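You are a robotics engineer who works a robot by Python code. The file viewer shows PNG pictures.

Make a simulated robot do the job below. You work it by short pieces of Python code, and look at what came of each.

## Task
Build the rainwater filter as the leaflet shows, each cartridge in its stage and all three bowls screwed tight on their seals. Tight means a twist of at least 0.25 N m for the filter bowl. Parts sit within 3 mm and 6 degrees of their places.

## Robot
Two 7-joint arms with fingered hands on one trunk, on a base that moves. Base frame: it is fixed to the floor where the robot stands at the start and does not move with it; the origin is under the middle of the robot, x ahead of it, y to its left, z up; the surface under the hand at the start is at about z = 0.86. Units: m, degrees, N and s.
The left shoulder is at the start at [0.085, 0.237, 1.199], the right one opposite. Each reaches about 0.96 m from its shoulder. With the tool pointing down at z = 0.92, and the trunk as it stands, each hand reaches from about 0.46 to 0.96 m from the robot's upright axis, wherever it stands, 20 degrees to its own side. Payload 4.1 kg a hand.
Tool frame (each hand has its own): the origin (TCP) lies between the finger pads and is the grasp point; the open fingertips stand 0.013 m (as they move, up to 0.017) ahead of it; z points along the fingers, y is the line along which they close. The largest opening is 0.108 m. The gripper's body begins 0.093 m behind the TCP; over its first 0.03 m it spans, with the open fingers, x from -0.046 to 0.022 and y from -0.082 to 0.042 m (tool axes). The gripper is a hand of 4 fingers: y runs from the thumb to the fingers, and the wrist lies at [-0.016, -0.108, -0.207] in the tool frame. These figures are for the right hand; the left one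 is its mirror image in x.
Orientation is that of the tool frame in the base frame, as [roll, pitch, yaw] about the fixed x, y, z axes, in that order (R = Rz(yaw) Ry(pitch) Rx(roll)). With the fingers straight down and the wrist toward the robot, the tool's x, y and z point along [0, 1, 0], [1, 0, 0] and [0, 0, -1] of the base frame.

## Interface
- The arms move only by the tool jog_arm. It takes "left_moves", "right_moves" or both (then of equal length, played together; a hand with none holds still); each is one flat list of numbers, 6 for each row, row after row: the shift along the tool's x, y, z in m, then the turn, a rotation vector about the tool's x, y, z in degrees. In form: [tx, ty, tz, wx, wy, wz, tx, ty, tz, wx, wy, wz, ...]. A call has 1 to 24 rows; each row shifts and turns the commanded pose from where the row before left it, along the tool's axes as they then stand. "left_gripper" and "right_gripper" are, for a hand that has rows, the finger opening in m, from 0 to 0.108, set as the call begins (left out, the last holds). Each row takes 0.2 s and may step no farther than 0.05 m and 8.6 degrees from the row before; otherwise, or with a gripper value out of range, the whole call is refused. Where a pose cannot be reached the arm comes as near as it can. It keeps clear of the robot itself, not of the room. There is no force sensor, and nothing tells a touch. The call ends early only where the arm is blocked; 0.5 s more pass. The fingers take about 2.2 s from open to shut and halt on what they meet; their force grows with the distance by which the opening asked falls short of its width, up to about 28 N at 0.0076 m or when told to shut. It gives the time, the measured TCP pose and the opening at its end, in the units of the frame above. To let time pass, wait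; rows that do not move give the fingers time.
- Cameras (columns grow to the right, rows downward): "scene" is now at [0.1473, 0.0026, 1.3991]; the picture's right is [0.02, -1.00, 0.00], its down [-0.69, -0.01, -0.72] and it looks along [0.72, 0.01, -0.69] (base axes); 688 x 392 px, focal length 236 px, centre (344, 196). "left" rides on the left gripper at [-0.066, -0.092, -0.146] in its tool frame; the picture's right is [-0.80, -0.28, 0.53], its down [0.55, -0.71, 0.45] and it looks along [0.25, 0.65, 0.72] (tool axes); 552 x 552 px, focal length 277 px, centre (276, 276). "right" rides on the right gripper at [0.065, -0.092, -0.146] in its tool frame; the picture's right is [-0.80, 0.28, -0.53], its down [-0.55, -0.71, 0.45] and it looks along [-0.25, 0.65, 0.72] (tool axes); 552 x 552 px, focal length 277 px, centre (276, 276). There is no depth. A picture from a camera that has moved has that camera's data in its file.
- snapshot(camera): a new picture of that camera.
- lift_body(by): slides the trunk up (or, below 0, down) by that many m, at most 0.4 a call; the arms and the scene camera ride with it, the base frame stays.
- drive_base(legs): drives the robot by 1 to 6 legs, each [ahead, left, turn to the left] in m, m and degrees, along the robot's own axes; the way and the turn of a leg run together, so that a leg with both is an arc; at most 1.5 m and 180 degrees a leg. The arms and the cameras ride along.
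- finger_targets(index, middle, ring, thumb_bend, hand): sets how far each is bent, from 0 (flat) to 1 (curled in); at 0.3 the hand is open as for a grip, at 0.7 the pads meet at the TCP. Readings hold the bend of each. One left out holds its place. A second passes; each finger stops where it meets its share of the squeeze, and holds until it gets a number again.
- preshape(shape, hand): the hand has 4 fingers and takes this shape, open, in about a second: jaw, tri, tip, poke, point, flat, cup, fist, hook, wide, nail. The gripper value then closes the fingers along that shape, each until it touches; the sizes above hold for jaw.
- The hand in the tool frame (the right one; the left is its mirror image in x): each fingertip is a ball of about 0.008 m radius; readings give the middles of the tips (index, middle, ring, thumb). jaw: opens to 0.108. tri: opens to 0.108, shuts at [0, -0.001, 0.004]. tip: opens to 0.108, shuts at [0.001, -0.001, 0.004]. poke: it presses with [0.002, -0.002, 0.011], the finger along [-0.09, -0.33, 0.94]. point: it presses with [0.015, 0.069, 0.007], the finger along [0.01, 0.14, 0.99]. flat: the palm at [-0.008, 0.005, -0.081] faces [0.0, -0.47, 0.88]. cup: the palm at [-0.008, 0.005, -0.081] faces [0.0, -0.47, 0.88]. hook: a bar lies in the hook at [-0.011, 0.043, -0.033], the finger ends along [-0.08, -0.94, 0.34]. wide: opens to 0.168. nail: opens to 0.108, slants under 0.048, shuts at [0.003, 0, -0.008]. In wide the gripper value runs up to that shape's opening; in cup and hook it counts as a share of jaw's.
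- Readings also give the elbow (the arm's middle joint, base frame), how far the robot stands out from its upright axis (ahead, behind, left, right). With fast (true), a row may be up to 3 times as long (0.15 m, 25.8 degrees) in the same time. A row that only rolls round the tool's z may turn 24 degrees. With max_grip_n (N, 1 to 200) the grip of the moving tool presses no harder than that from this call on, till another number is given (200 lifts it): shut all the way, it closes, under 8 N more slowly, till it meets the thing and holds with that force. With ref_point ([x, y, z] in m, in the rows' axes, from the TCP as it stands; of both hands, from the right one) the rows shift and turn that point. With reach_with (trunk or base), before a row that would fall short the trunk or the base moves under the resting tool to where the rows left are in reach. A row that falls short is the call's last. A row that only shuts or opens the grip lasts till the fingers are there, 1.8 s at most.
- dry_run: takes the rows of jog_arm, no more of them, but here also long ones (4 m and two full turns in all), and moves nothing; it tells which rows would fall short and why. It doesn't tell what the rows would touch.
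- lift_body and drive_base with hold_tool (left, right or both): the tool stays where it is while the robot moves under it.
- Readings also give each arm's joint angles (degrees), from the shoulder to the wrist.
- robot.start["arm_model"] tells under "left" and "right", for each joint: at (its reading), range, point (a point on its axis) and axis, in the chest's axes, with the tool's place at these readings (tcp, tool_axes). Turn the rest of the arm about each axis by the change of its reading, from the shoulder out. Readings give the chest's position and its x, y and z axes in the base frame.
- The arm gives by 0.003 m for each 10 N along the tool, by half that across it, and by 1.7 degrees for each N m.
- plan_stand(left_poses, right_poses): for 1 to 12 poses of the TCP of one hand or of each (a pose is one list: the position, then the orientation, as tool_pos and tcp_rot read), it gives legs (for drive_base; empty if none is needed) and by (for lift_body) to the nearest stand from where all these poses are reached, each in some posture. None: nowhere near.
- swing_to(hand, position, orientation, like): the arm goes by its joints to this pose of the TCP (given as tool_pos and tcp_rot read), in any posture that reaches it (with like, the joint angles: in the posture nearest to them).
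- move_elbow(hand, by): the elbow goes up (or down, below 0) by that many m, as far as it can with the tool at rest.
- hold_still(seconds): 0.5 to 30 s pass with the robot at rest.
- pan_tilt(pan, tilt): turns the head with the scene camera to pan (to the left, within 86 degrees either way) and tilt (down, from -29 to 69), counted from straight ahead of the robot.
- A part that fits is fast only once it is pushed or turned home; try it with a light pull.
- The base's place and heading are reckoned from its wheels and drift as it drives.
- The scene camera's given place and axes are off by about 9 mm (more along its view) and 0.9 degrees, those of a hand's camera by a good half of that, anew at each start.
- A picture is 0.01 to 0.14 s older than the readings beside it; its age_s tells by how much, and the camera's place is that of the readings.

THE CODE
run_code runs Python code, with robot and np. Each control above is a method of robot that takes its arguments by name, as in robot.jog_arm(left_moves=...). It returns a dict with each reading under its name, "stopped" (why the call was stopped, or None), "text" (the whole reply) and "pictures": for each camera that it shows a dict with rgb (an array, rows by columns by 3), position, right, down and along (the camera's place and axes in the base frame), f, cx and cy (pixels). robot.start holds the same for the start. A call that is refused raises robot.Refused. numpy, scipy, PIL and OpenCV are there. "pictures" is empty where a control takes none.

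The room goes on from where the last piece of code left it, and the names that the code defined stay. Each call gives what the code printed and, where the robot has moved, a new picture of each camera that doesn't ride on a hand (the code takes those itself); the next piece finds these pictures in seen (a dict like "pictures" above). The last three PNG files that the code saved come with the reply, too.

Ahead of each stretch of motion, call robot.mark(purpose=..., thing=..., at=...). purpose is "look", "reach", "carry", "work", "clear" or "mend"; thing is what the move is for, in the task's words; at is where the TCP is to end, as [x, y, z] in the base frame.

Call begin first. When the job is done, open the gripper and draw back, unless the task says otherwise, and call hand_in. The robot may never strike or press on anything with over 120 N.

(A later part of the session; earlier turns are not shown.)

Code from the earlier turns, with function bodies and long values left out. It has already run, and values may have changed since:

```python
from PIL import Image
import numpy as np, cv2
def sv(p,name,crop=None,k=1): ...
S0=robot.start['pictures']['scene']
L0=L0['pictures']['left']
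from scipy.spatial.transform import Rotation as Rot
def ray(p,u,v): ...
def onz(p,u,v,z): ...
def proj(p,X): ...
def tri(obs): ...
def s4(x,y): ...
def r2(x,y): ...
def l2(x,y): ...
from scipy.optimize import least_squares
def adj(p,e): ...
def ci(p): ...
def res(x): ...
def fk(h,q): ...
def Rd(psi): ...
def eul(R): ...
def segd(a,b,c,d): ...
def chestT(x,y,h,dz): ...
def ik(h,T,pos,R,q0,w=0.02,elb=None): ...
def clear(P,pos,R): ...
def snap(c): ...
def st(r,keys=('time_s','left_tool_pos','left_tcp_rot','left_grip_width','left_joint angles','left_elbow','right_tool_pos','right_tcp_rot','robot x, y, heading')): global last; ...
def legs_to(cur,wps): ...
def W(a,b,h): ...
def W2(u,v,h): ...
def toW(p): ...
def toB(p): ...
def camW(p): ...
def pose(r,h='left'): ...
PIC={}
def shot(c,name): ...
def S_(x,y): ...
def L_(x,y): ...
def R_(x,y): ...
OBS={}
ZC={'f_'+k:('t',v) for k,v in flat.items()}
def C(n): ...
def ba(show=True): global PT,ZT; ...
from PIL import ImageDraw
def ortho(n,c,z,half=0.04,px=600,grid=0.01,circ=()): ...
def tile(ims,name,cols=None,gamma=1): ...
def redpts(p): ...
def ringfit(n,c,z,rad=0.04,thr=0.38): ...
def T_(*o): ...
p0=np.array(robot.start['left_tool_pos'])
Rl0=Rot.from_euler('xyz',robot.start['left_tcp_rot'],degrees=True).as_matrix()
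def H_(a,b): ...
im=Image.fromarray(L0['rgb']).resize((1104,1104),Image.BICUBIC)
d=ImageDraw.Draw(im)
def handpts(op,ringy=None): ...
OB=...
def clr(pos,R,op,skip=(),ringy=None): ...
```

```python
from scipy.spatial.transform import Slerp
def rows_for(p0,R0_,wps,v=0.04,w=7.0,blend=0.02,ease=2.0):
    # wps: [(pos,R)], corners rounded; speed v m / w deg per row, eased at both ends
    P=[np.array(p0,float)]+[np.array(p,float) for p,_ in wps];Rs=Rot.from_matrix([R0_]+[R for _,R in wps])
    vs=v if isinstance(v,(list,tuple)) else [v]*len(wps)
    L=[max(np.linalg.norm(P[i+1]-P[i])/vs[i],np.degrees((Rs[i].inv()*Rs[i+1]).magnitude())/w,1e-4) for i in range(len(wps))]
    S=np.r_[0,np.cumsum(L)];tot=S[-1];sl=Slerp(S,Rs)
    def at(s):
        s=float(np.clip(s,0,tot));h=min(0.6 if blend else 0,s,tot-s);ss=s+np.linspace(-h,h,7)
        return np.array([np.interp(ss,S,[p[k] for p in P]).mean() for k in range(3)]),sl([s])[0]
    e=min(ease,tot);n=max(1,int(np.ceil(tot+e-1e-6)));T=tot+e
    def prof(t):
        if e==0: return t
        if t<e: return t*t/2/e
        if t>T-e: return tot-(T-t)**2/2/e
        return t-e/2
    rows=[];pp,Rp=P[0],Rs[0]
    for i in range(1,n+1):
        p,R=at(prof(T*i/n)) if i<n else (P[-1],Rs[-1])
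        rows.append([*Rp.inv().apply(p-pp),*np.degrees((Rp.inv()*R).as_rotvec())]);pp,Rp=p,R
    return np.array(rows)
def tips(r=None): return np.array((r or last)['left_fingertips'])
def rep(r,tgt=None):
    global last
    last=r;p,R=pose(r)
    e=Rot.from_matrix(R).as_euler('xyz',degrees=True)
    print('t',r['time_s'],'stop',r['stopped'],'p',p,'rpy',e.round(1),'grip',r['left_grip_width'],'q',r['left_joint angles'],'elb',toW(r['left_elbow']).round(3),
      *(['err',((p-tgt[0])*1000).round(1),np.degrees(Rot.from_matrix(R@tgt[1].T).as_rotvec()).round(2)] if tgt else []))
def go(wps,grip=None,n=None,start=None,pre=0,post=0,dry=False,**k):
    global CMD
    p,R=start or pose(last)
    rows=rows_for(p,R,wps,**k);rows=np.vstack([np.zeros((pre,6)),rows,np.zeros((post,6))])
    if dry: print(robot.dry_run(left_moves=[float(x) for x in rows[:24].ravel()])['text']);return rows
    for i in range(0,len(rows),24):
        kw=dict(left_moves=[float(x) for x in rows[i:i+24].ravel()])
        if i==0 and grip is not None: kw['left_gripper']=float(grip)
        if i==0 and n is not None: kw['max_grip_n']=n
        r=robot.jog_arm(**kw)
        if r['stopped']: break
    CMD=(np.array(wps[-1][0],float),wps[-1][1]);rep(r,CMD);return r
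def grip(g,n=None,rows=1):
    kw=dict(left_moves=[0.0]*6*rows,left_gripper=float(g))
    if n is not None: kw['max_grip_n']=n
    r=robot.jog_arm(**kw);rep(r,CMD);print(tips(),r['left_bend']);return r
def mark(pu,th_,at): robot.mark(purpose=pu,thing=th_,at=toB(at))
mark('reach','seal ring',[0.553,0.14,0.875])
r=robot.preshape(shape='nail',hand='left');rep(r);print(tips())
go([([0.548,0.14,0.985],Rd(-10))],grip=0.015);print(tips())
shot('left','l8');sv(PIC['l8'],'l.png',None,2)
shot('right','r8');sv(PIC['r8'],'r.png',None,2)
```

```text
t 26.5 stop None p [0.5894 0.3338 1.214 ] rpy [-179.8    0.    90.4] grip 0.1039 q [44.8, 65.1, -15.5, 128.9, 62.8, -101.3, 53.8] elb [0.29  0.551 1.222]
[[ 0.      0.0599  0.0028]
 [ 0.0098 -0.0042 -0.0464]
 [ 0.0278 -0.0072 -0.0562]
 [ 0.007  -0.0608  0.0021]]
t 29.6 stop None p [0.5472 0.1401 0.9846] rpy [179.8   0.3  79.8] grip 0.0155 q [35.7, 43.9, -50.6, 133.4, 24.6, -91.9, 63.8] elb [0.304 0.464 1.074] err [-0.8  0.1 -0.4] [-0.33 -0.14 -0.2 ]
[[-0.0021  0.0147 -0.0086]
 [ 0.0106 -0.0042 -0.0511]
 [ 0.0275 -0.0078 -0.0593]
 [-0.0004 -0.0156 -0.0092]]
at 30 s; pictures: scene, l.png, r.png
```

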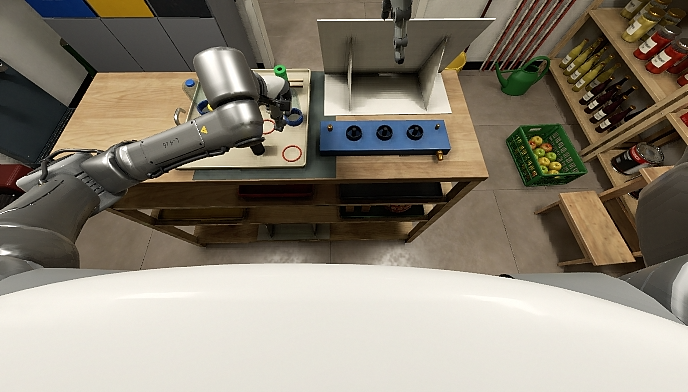

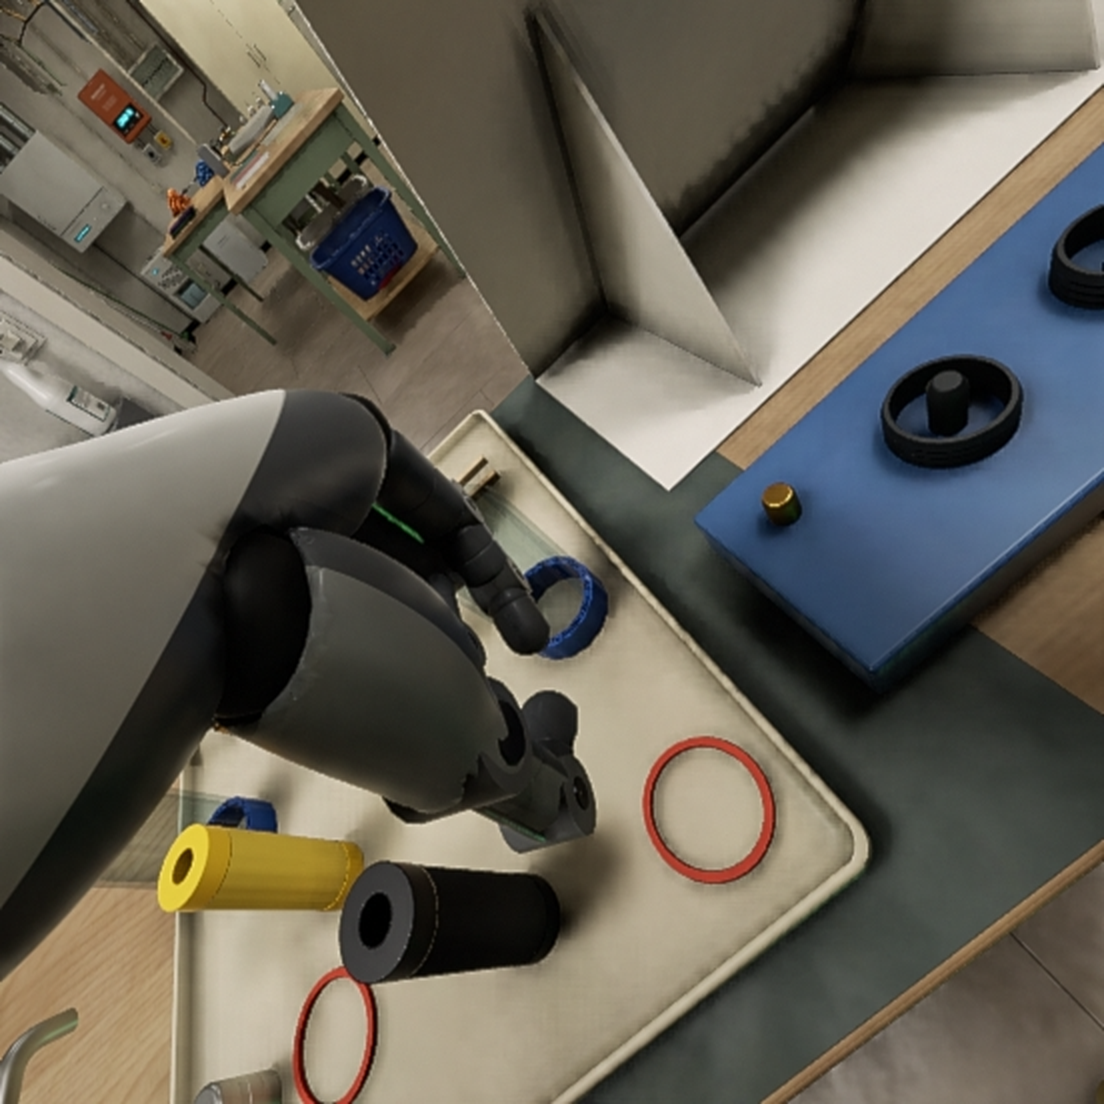

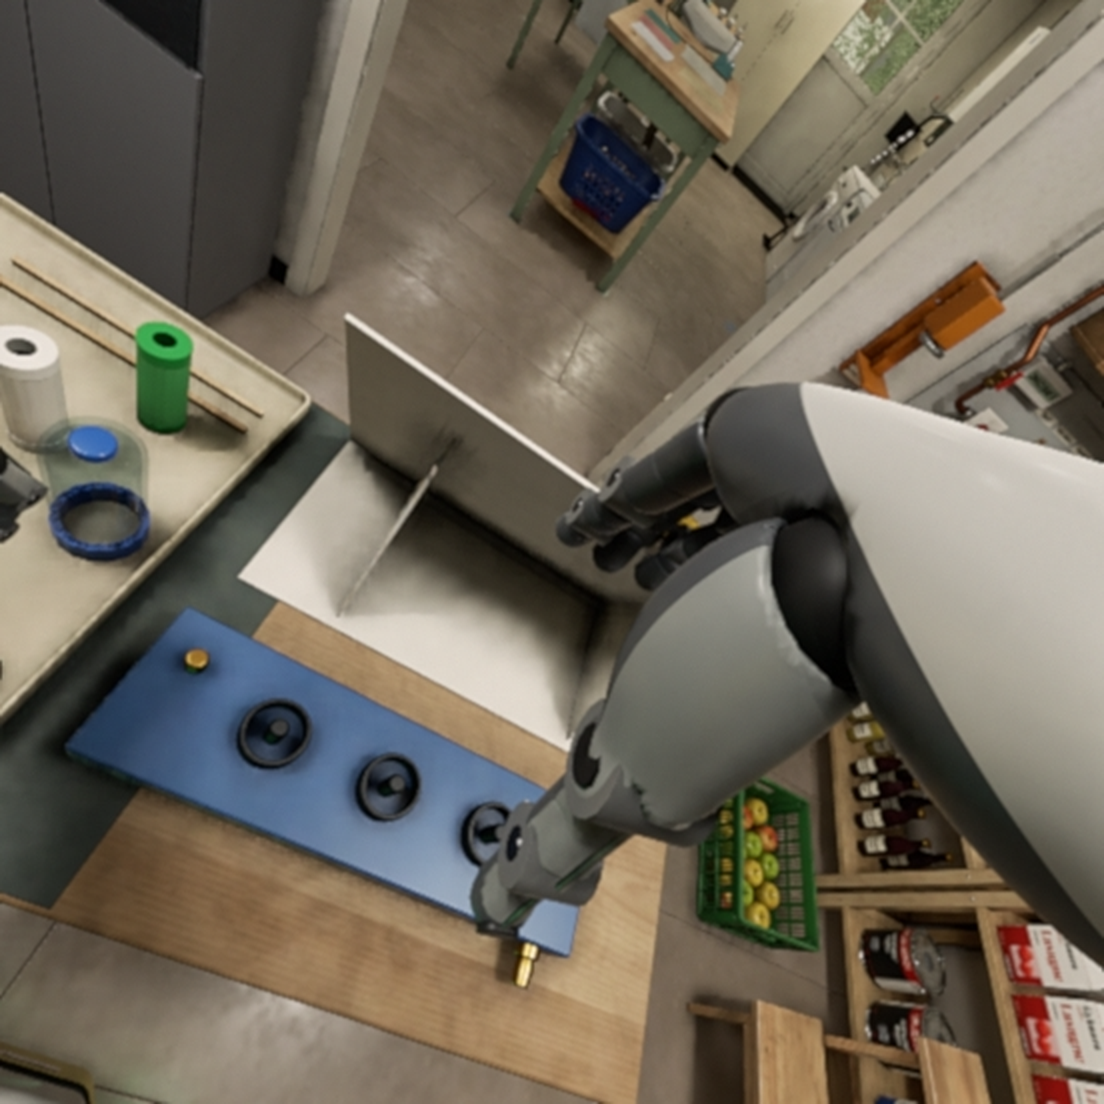

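```python
def crop(n,box,k,gamma=1,marks=()):
    p=PIC[n];im=Image.fromarray(p['rgb']).crop(box);im=im.resize((int(im.width*k),int(im.height*k)),Image.BICUBIC)
    if gamma!=1: im=im.point(lambda v:int(255*(v/255)**gamma))
    d=ImageDraw.Draw(im)
    for P,col in marks:
        uv=(proj(C(n),np.atleast_2d(P))-box[:2])*k
        for u,v in uv: d.ellipse([u-1.2,v-1.2,u+1.2,v+1.2],fill=col)
    return im
def circ(c,r,n=48,R=None):
    t=np.linspace(0,2*np.pi,n,endpoint=False);P=np.stack([r*np.cos(t),r*np.sin(t),0*t],1)
    return np.array(c)+(P if R is None else P@R.T)
def ball(n,X,r):
    a=X-C(n)['position'];a/=np.linalg.norm(a);b=np.cross(a,[0,1,0.1]);b/=np.linalg.norm(b)
    return circ(X,r,24,np.stack([b,np.cross(a,b),a],1))
def tipm(n):
    p,R=PIC[n]['pose'];t=np.array(PIC[n]['read']['left_fingertips'])
    return [(ball(n,p+R@x,0.008),(0,255,0)) for x in t]
rf=ringfit('l8',PT['ring1'],0.8662);print(rf)
def L8(x,y): return ('l8',x/2,y/2)
OBS['ring1'].append(('l8',*proj(C('l8'),[*rf[0][:2],0.8662])))
for k,q in dict(black=(375,919),yellow=(183,866),stub=(779,495),pin3=(948,381),mc1=(695,520),mc2=(872,672),foot1=(669,490),foot2=(537,381),stk=(497,474),stk2=(486,461)).items(): OBS[k].append(L8(*q))
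OBS['far1']=[L_(519,292),R_(516,221),L8(275,345)];OBS['far2']=[L_(609,215),R_(603,291),L8(387,353)];OBS['far3']=[L_(516,8),R_(727,139),L8(337,93)]
ba()
tile([crop('l8',(200,230,320,440),4.5,0.5,tipm('l8')),crop('l8',(310,355,400,450),10)],'o.png')
tile([crop('l8',(370,160,530,280),8,0.6)],'o2.png')
```

```text
(array([0.5235, 0.1439, 0.0268]), 1069, np.float64(0.0012672062005997758))
297.34823847742933 346 {'scene': array([ 0.0014,  0.0055, -0.0152,  0.0102, -0.0041,  0.0076]), 'left': array([ 0.004 ,  0.0005, -0.0047, -0.0013, -0.0008,  0.0116]), 'right': array([ 0.0053,  0.0006, -0.001 , -0.0042, -0.0006,  0.004 ])} 0.8614098213502908
green [0.765  0.1906 0.9594] [0.1, 0.2, 0.2]
white [0.6951 0.2324 0.9587] [0.2, 0.3, 0.4]
yellow [0.6171 0.3529 0.96  ] [0.3, 0.1, 0.1]
black [0.5344 0.2458 0.9607] [0.4, 0.2, 0.1]
bowlA [0.6555 0.1524 0.975 ] [0.3, 0.6, 0.9]
bowlB [0.7135 0.3176 0.9726] [0.1, 0.0]
bowlC [0.6861 0.4322 0.9717] [0.3, 0.2]
ring1 [0.5251 0.146  0.8657] [0.5, 0.1]
ring2 [0.6219 0.2359 0.8659] [0.5, 0.1]
ring3 [0.5442 0.3716 0.8658] [0.6, 0.2]
stub [0.5906 0.0339 0.9131] [0.6, 0.2, 0.1]
pin3 [ 0.5745 -0.0361  0.9225] [0.2, 0.1, 0.1]
pin2 [ 0.5771 -0.124   0.9227] [0.5, 0.2]
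pin1 [ 0.5811 -0.2152  0.9227] [0.0]
stubg [ 0.6023 -0.283   0.9131] [0.0]
mc1 [0.6248 0.0633 0.8929] [0.6, 0.4, 0.1]
mc2 [0.5187 0.0594 0.8925] [0.2, 0.3, 0.2]
mc3 [ 0.5338 -0.316   0.8931] [0.6, 0.3]
mc4 [ 0.6418 -0.3155  0.8931] [0.0]
foot1 [0.6768 0.0569 0.8632] [0.4, 0.8, 0.3, 0.2]
foot2 [0.8647 0.0649 0.8629] [0.4, 0.3, 1.1, 0.2]
mat1 [0.4489 0.012  0.8618] [0.5, 0.1]
mat2 [0.4345 0.417  0.8614] [0.0]
stk [0.8003 0.1376 0.8677] [0.6, 0.2, 0.5, 0.0]
stk2 [0.8247 0.1384 0.8674] [0.4, 0.4, 1.3, 0.7]
stk3 [0.794  0.3596 0.8672] [0.6, 0.3]
stk4 [0.8155 0.3603 0.8679] [0.2, 0.7, 0.3]
far1 [3.3208 0.3661 0.0412] [3.6, 2.3, 56.5]
far2 [ 3.2533 -0.152   0.0566] [0.7, 3.3, 56.0]
far3 [ 3.3651 -0.2107  0.8474] [0.8, 0.2, 2.3]
at 30 s; pictures: o.png, o2.png
```

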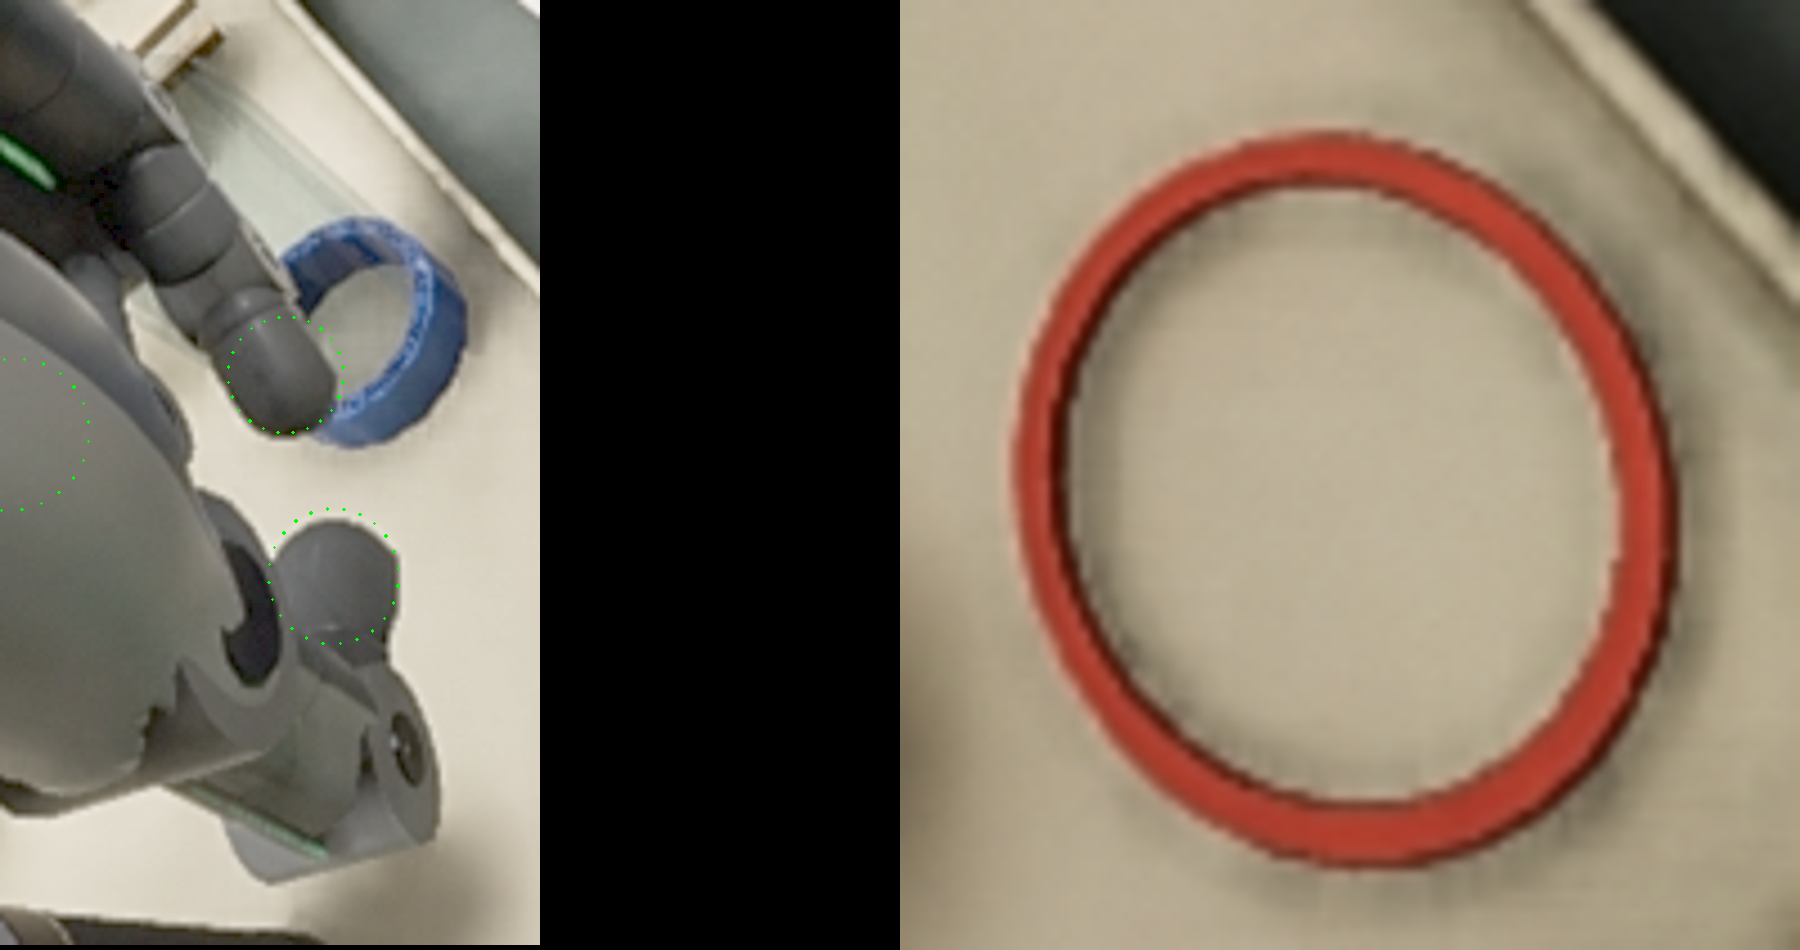

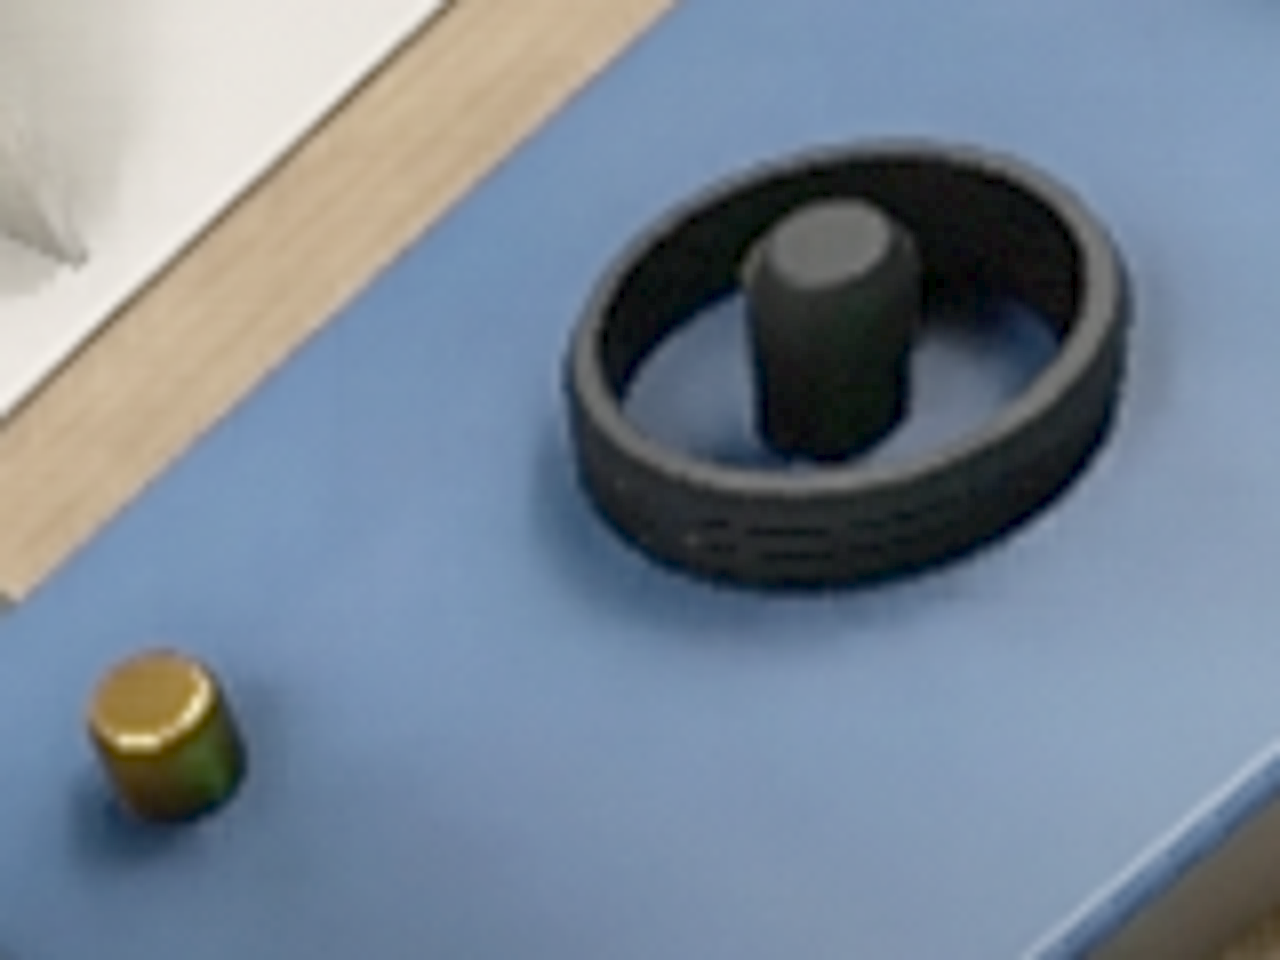

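```python
OBS['far1']=OBS['far1'][:2];OBS['far2']=[OBS['far2'][0],OBS['far2'][1]];OBS['far1'].append(L8(387,353))
for k in('ring1','ring2','ring3'): ZC.pop(k)
rf=ringfit('l8',PT['ring3'],0.866);OBS['ring3'].append(('l8',*proj(C('l8'),[*rf[0][:2],0.866])))
for k in('ring2','ring3'):
    rf=ringfit('l7',PT[k],0.866);OBS[k][1]=('l7',*proj(C('l7'),[*rf[0][:2],0.866]))
for k in('ring1','ring2','ring3'):
    rf=ringfit('s7',PT[k],0.866);OBS[k][0]=('s7',*proj(C('s7'),[*rf[0][:2],0.866]))
# fingertips as known points for the left camera
_ba=ba
ba()
def cpts(box,k,L): return np.array(L)/k+box[:2]
def cdist(n,uv,c,r,R=None):
    q=proj(C(n),circ(c,r,360,R));t=np.roll(q,-1,0)-np.roll(q,1,0);t/=np.linalg.norm(t,axis=1)[:,None]
    D=uv[:,None]-q[None];i=np.argmin((D**2).sum(-1),1);d=D[np.arange(len(uv)),i]
    return d[:,0]*t[i,1]-d[:,1]*t[i,0]
bx_=(370,160)
A_=cpts(bx_,8,[(900,138),(1128,285),(570,375),(700,205),(1050,178),(790,492),(1010,437),(630,465)]);B_=cpts(bx_,8,[(890,156),(1088,280),(598,375),(790,473)]);C_=cpts(bx_,8,[(810,591),(650,555),(1000,545),(1100,440)])
for zs in (0.893,0.897):
    def f(x):
        c=[x[0],x[1]]
        return np.r_[cdist('l8',A_,[*c,zs+x[2]],x[3]),cdist('l8',B_,[*c,zs+x[2]],x[4]),cdist('l8',C_,[*c,zs],x[3]),proj(C('l8'),[*c,zs+x[5]])-cpts(bx_,8,[(832,242)])[0],cdist('l8',cpts(bx_,8,[(825,462),(770,440),(890,440)]),[*c,zs],x[6])]
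    s_=least_squares(f,[0.574,-0.036,0.012,0.022,0.019,0.026,0.006],x_scale=0.001);print(zs,s_.x,s_.fun.std())
p,R=PIC['l8']['pose']
def ontool(n,u,v,x):
    p,R=PIC[n]['pose'];o,d=ray(C(n),u,v);o=R.T@(o-p);d=R.T@d;return o+d*(x-o[0])/d[0]
print('iDIP',ontool('l8',200+258/4.5,230+250/4.5,-0.0105),'iPIP',ontool('l8',200+165/4.5,230+100/4.5,-0.013),'tIP',ontool('l8',200+408/4.5,230+748/4.5,-0.008))
```

```text
68.24891007347414 343 {'scene': array([-0.0002,  0.0048, -0.0154,  0.01  , -0.0045,  0.0067]), 'left': array([ 0.0029, -0.0003, -0.0047, -0.001 , -0.0001,  0.0105]), 'right': array([ 0.0033, -0.0004, -0.0018, -0.0046, -0.0011,  0.0031])} 0.8614717394315872
green [0.7634 0.1911 0.9597] [0.1, 0.2, 0.2]
white [0.6935 0.2328 0.9592] [0.3, 0.3, 0.4]
yellow [0.6155 0.3531 0.9606] [0.2, 0.1, 0.0]
black [0.5329 0.246  0.9612] [0.4, 0.2, 0.0]
bowlA [0.654  0.1528 0.9757] [0.4, 0.6, 0.9]
bowlB [0.7116 0.3178 0.9735] [0.0, 0.0]
bowlC [0.6841 0.4321 0.9729] [0.4, 0.2]
ring1 [0.5227 0.1458 0.8692] [0.2, 0.1]
ring2 [0.6211 0.2369 0.8668] [0.2, 0.1]
ring3 [0.5432 0.3718 0.8691] [0.5, 0.1, 0.1]
stub [0.589  0.0345 0.9138] [0.5, 0.3, 0.1]
pin3 [ 0.5731 -0.0355  0.9231] [0.2, 0.1, 0.1]
pin2 [ 0.5757 -0.1233  0.9233] [0.5, 0.2]
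pin1 [ 0.5799 -0.2144  0.9233] [0.0]
stubg [ 0.601  -0.2821  0.9138] [0.0]
mc1 [0.623  0.0638 0.8938] [0.7, 0.3, 0.1]
mc2 [0.5172 0.0599 0.8935] [0.3, 0.3, 0.1]
mc3 [ 0.5322 -0.3151  0.8941] [0.6, 0.3]
mc4 [ 0.6401 -0.3143  0.8941] [0.0]
foot1 [0.6754 0.0574 0.8635] [0.3, 0.8, 0.3, 0.2]
foot2 [0.8632 0.0656 0.863 ] [0.3, 0.3, 1.0, 0.2]
mat1 [0.4474 0.0127 0.862 ] [0.7, 0.1]
mat2 [0.4336 0.4181 0.8615] [0.0]
stk [0.7988 0.1383 0.8679] [0.5, 0.2, 0.4, 0.0]
stk2 [0.8233 0.1391 0.8676] [0.3, 0.5, 1.1, 0.6]
stk3 [0.7925 0.3602 0.8673] [0.5, 0.3]
stk4 [0.8139 0.3608 0.8679] [0.1, 0.7, 0.3]
far1 [ 3.6065  0.4013 -0.1173] [0.7, 1.0, 3.6]
far2 [ 3.4587 -0.1868 -0.0355] [1.2, 1.2]
far3 [ 3.3659 -0.2084  0.843 ] [1.0, 0.3, 2.0]
0.893 [ 0.5751 -0.0375  0.0162  0.0223  0.0199  0.0271  0.006 ] 0.5403449404953329
0.897 [ 0.573  -0.0352  0.0159  0.022   0.0196  0.0266  0.0059] 0.5403449404010917
iDIP [-0.0105  0.0223 -0.0234] iPIP [-0.013   0.0364 -0.0419] tIP [-0.008  -0.0435 -0.0204]
at 30 s; pictures: none, as the robot has not moved
```

```python
def nailpts():
    S=[]
    def cap(a,ra,b,rb,n=6):
        for t in np.linspace(0,1,n): S.append([*(np.array(a)*(1-t)+np.array(b)*t),ra*(1-t)+rb*t])
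    def chain(L):
        for a,b in zip(L,L[1:]): cap(a[:3],a[3],b[:3],b[3])
    chain([(-0.002,0.0147,-0.0086,.008),(-0.004,0.025,-0.023,.009),(-0.006,0.036,-0.042,.01),(-0.009,0.019,-0.085,.014)])
    for x in(0.0106,0.0275): chain([(x,-0.006,-0.052,.008),(x,0.008,-0.04,.009),(x,0.032,-0.042,.01),(x,0.019,-0.085,.014)])
    chain([(0,-0.0156,-0.009,.008),(0,-0.0435,-0.0204,.0115),(0,-0.048,-0.055,.016),(0.003,-0.037,-0.10,.021)])
    for x in(-0.008,0.012,0.032):
        for y in np.linspace(-0.045,0.02,5): S.append([x,y,-0.108,0.015])
        for y in np.linspace(-0.068,0.0,5): S.append([x,y,-0.13,0.018])
    S.append([-0.066,-0.092,-0.146,0.028])
    return np.array(S)
def setOB():
    OB.clear()
    for k in('yellow','black','white','green'): OB[k]=(*PT[k][:2],0.0175,0.962)
    for k in('bowlA','bowlB','bowlC'): OB[k]=(*PT[k][:2],0.030,0.977)
    tb=T_(S_(150,406),L_(703,931))[0];print(tb)
    OB['tapb']=(*tb[:2],0.012,0.903)
    for i,t in enumerate(np.linspace(0,1,6)): OB['tap%d'%i]=(tb[0]+0.05*t,tb[1]+0.005*t,0.005,0.99)
    OB['gauge']=(0.788,0.434,0.024,0.94)
    c0=PT['ring1'][:2]+[-0.052,-0.040]
    for i,t in enumerate(np.arange(0,0.38,0.005)):
        OB['rimN%d'%i]=(c0[0]-0.035*t,c0[1]+t,0.003,0.882);OB['rimR%d'%i]=(c0[0]+t,c0[1]+0.035*t,0.003,0.882)
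setOB()
def clrH(H,pos,R,skip=()):
    P=pos+H[:,:3]@R.T;best=(9,None)
    for n,(x,y,r,zt) in OB.items():
        if any(n.startswith(k) for k in skip): continue
        dr=np.linalg.norm(P[:,:2]-[x,y],axis=1)-r;dz=P[:,2]-zt
        d=np.where(dz>0,np.hypot(np.maximum(dr,0),dz),dr)-H[:,3]
        if d.min()<best[0]: best=(int(round(d.min()*1000)),n) if False else (float(d.min()),n)
    return round(best[0]*1000),best[1]
HN=nailpts()
for k in('ring1','ring2','ring3'):
  for sg,nm in((1,'index in'),(-1,'thumb in')):
    print(k,nm,[(ps,*clrH(HN,np.array([*PT[k][:2],0.866])-sg*0.0267*Rd(ps)[:,1],Rd(ps))) for ps in range(-120,91,10)])
```

```text
[0.5398 0.4242 0.9019]
ring1 index in [(-120, 10, 'black'), (-110, 0, 'black'), (-100, -7, 'black'), (-90, -6, 'black'), (-80, 0, 'black'), (-70, -2, 'black'), (-60, 1, 'black'), (-50, -3, 'rimN19'), (-40, -8, 'rimN16'), (-30, -10, 'rimN14'), (-20, -12, 'rimN12'), (-10, -11, 'rimN10'), (0, -12, 'rimN8'), (10, -12, 'rimN6'), (20, -10, 'rimN4'), (30, -12, 'rimN2'), (40, -11, 'rimR1'), (50, -10, 'rimR4'), (60, -9, 'rimR6'), (70, -8, 'rimR7'), (80, -8, 'rimR9'), (90, -6, 'rimR10')]
ring1 thumb in [(-120, -9, 'rimR5'), (-110, -10, 'rimR7'), (-100, -8, 'rimR9'), (-90, -8, 'rimR10'), (-80, -7, 'rimR11'), (-70, -9, 'rimR13'), (-60, -10, 'rimR14'), (-50, -10, 'rimR16'), (-40, -7, 'rimR17'), (-30, -2, 'rimR19'), (-20, 5, 'rimR20'), (-10, 13, 'rimR21'), (0, 21, 'rimR21'), (10, 22, 'rimR7'), (20, 19, 'rimR7'), (30, 16, 'rimR8'), (40, 14, 'rimR8'), (50, 11, 'black'), (60, 8, 'black'), (70, 9, 'rimR9'), (80, 8, 'rimR10'), (90, 8, 'rimR11')]
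ring2 index in [(-120, -1, 'bowlB'), (-110, -1, 'bowlB'), (-100, 4, 'bowlB'), (-90, 8, 'yellow'), (-80, 10, 'yellow'), (-70, 10, 'yellow'), (-60, 9, 'yellow'), (-50, 14, 'yellow'), (-40, 12, 'black'), (-30, 2, 'black'), (-20, -9, 'black'), (-10, -18, 'black'), (0, -17, 'black'), (10, -8, 'black'), (20, -3, 'black'), (30, -3, 'black'), (40, 4, 'black'), (50, 12, 'black'), (60, 18, 'bowlA'), (70, 7, 'bowlA'), (80, -6, 'bowlA'), (90, -17, 'bowlA')]
ring2 thumb in [(-120, -5, 'bowlA'), (-110, -10, 'bowlA'), (-100, -13, 'bowlA'), (-90, -14, 'bowlA'), (-80, -9, 'bowlA'), (-70, -11, 'bowlA'), (-60, -12, 'bowlA'), (-50, -8, 'bowlA'), (-40, -12, 'white'), (-30, -19, 'white'), (-20, -15, 'white'), (-10, -14, 'white'), (0, -18, 'white'), (10, -14, 'white'), (20, -5, 'white'), (30, 3, 'white'), (40, 9, 'bowlA'), (50, 7, 'bowlA'), (60, 7, 'bowlA'), (70, 7, 'bowlA'), (80, 7, 'bowlA'), (90, 8, 'bowlA')]
ring3 index in [(-120, -23, 'tap4'), (-110, -22, 'tap3'), (-100, -18, 'tap2'), (-90, -18, 'tapb'), (-80, -16, 'tapb'), (-70, -14, 'tap0'), (-60, -16, 'tap1'), (-50, -17, 'tap0'), (-40, -13, 'tap0'), (-30, -9, 'tap0'), (-20, -5, 'tap0'), (-10, 0, 'rimN56'), (0, -2, 'rimN53'), (10, -1, 'rimN51'), (20, 1, 'rimN48'), (30, 5, 'tapb'), (40, 8, 'tapb'), (50, 12, 'tapb'), (60, 17, 'tapb'), (70, 21, 'black'), (80, 19, 'black'), (90, 19, 'black')]
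ring3 thumb in [(-120, -6, 'tap2'), (-110, -9, 'tap1'), (-100, -10, 'tap0'), (-90, -9, 'tap0'), (-80, -11, 'tap3'), (-70, -12, 'tap2'), (-60, -12, 'tap1'), (-50, -12, 'tap0'), (-40, -18, 'yellow'), (-30, -12, 'yellow'), (-20, -12, 'yellow'), (-10, -16, 'yellow'), (0, -12, 'yellow'), (10, -3, 'tap2'), (20, -9, 'tap4'), (30, -15, 'tap3'), (40, -19, 'tap2'), (50, -17, 'tap1'), (60, -16, 'tap0'), (70, -15, 'tap1'), (80, -16, 'tap2'), (90, -16, 'tap1')]
at 30 s; pictures: none, as the robot has not moved
```

```python
R=Rd(0);tg=np.array([*PT['ring1'][:2],0.882])-R@np.array([-0.002,-0.0267,0])
go([(tg,R)],v=0.03)
shot('left','l9')
print(tips())
print([ (z,ringfit('l9',PT['ring1'],z)[0],ringfit('l8',PT['ring1'],z)[0]) for z in (0.866,0.869)])
tile([crop('l9',(220,260,440,480),5,0.7,tipm('l9')+[(circ([*PT['ring1'][:2],0.869],0.0267),(0,255,255))])],'o.png')
```

```text
t 31.3 stop None p [0.5501 0.1451 0.8821] rpy [-179.9    0.    90.1] grip 0.0157 q [27.8, 38.9, -56.6, 122.3, 9.5, -86.6, 70.3] elb [0.265 0.443 1.025] err [ 0.7 -2.7  0.1] [-0.   0.1  0.1]
[[-0.0021  0.0147 -0.0086]
 [ 0.0106 -0.0042 -0.0511]
 [ 0.0275 -0.0078 -0.0593]
 [-0.0004 -0.0156 -0.0092]]
[(0.866, array([0.5559, 0.1378, 0.0124]), array([0.5236, 0.1465, 0.0269])), (0.869, array([0.5549, 0.1051, 0.0435]), array([0.5227, 0.1459, 0.0266]))]
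at 31 s; pictures: scene, o.png
```

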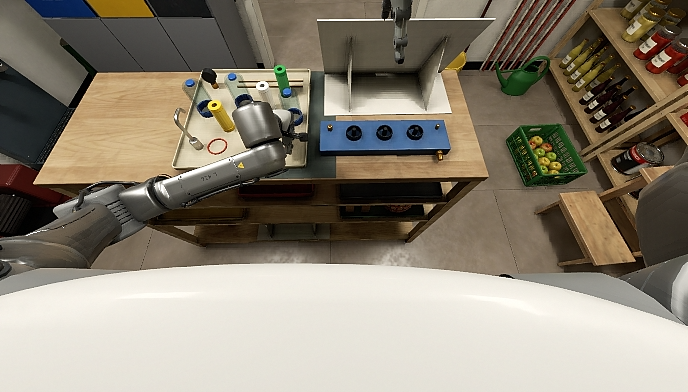

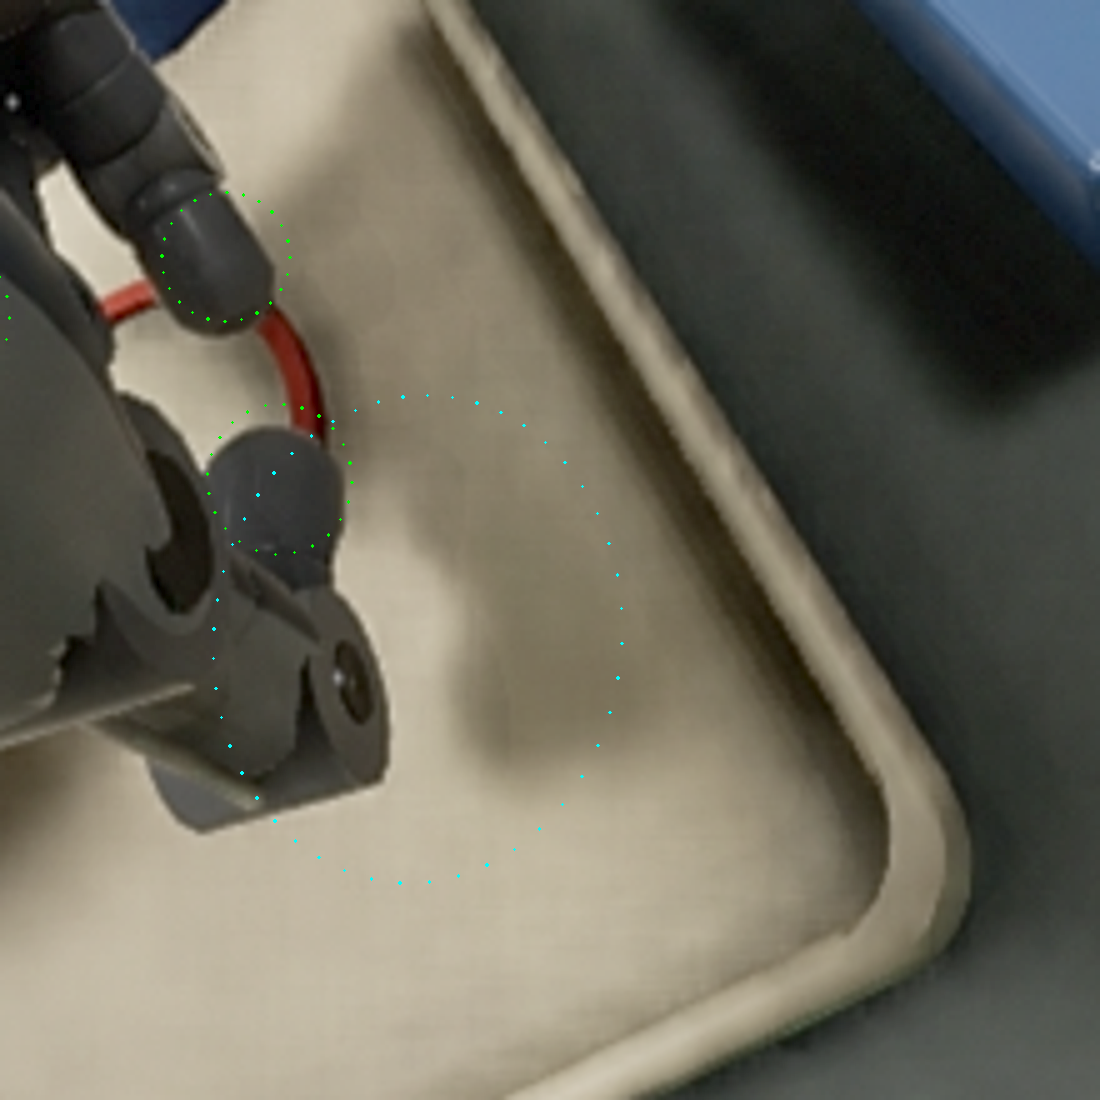

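```python
shot('left','l9b');shot('scene','s9');shot('right','r9')
mk=[(circ([*PT['ring1'][:2],0.869],0.0267),(0,255,255))]+[(circ(PT[k],0.002,8),(255,0,255)) for k in('stub','pin3','mc1','mc2','foot1','black','bowlA')]
tile([crop('l9b',(0,0,552,552),2,0.8,mk)],'o.png')
tile([crop('s9',(160,50,340,190),6,0.8,mk),crop('s7',(160,50,340,190),6,0.8,mk)],'o2.png',1)
tile([crop('r9',(0,150,200,450),4,0.8,mk)],'o3.png',1)
print({k:v for k,v in PIC['l9b'].items() if k not in('rgb','read')})
```

```text
{'position': array([0.4588, 0.079 , 1.0283]), 'right': array([-0.2806, -0.7983, -0.533 ]), 'down': array([-0.7079,  0.5469, -0.4468]), 'along': array([ 0.6482,  0.252 , -0.7185]), 'f': 277.0, 'cx': 276.0, 'cy': 276.0, 'age_s': 0.035, 'cam': 'left', 'pose': (array([0.5501, 0.1451, 0.8821]), array([[-0.0017,  1.    , -0.0017],
       [ 1.    ,  0.0017, -0.    ],
       [ 0.    , -0.0017, -1.    ]]))}
at 32 s; pictures: o.png, o2.png, o3.png
```

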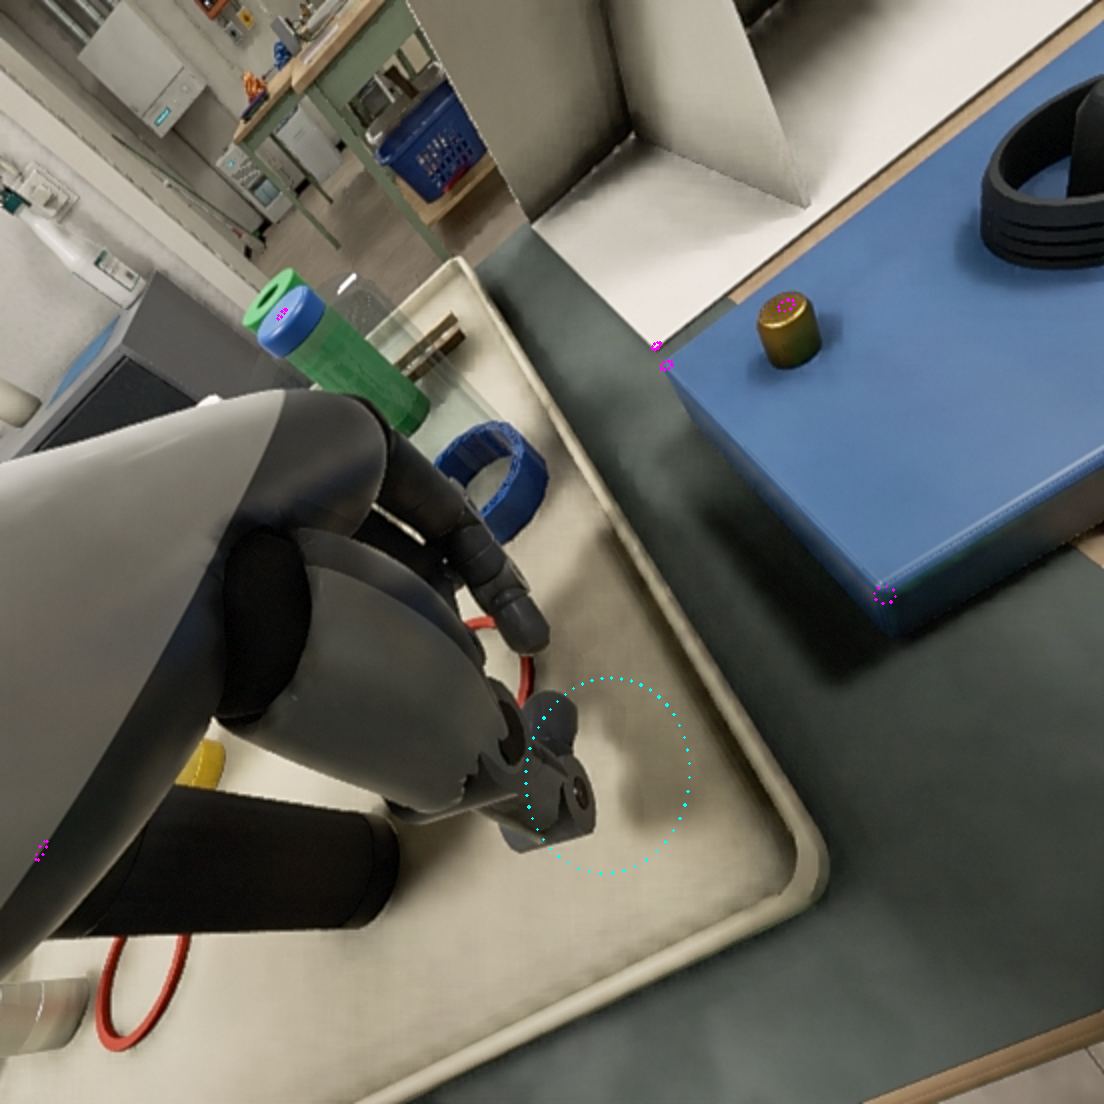

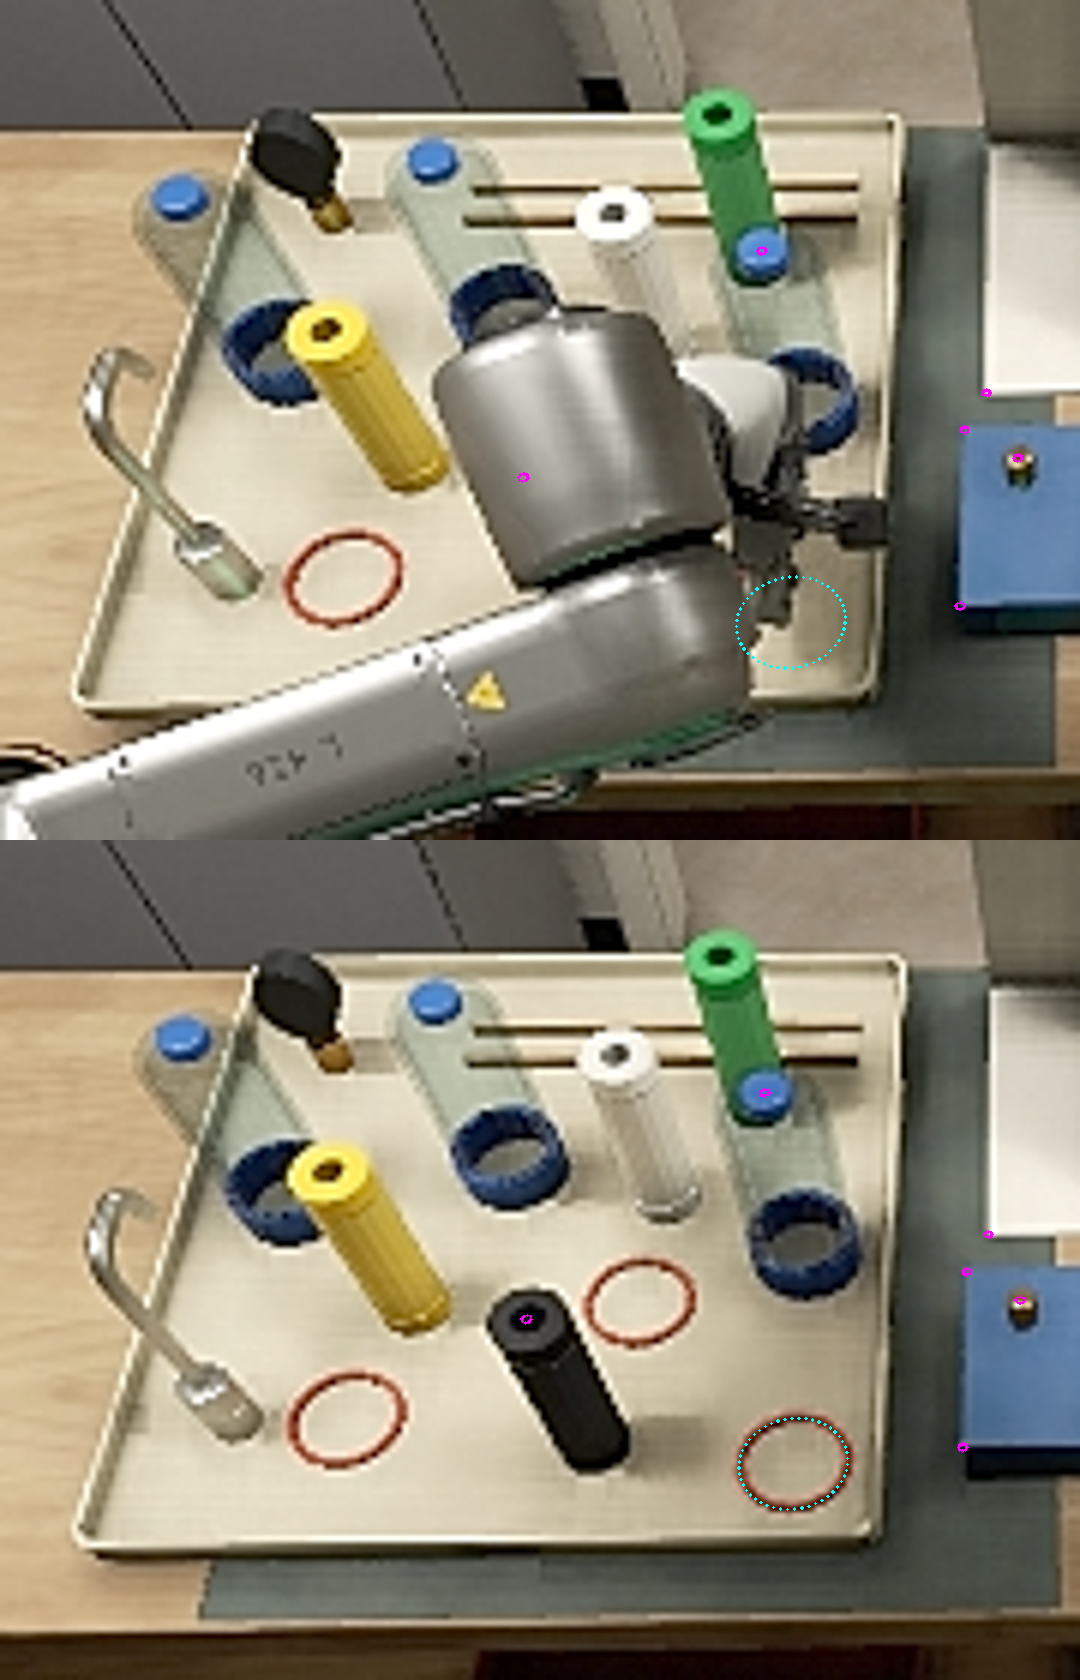

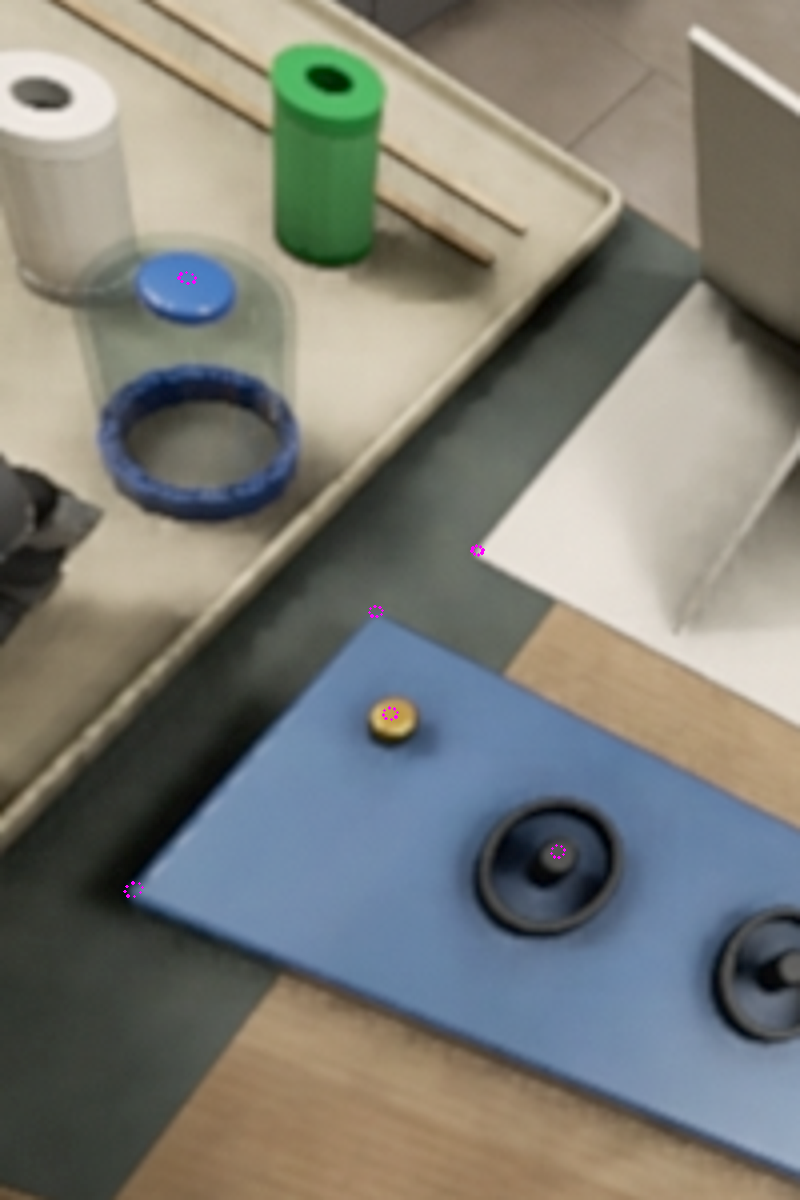

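```python
def redUV(n,box=None,thr=0.38):
    p=PIC[n];sc=redpts(p);a=p['rgb'].astype(float);m=(sc>thr)&(a[...,0]>45)&(a[...,1]<0.55*a[...,0]);v,u=np.nonzero(m);uv=np.stack([u,v],1)+0.5
    if box: uv=uv[(uv[:,0]>box[0])&(uv[:,0]<box[2])&(uv[:,1]>box[1])&(uv[:,1]<box[3])]
    return uv
uv=redUV('l9b',(200,290,290,370));P=np.array([onz(C('l9b'),*q,0.868) for q in uv])[:,:2]
s_=least_squares(lambda x:np.linalg.norm(P-x,axis=1)-0.0267,[0.565,0.19]);print(len(P),s_.x,s_.fun.std())
s2=least_squares(lambda x:np.linalg.norm(P-x[:2],axis=1)-x[2],[0.565,0.19,0.027]);print(s2.x,s2.fun.std())
mk=[(circ([*s_.x,0.868],0.0267),(0,255,255)),(circ([*PT['ring2'][:2],0.868],0.0267),(255,255,0)),(circ([*PT['ring3'][:2],0.868],0.0267),(255,255,0)),(circ([*PT['black'][:2],0.866],0.0175),(255,0,255))]
tile([crop('l9b',(40,280,360,540),4,0.6,mk)],'o.png')
tile([crop('s9',(265,115,315,170),14,0.6,mk),crop('s9',(265,115,315,170),14,0.6)],'o2.png')
tile([crop('r9',(0,290,50,380),10,0.6,mk+[(circ([*PT['ring1'][:2],0.868],0.0267),(0,255,0))]),crop('r7',(0,290,50,380),10,0.6),crop('r8',(0,290,50,380),10,0.6)],'o3.png')
```

```text
186 [0.5721 0.1871] 0.0012247095334499596
[0.5726 0.1856 0.0255] 0.0012097665732029956
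at 32 s; pictures: o.png, o2.png, o3.png
```

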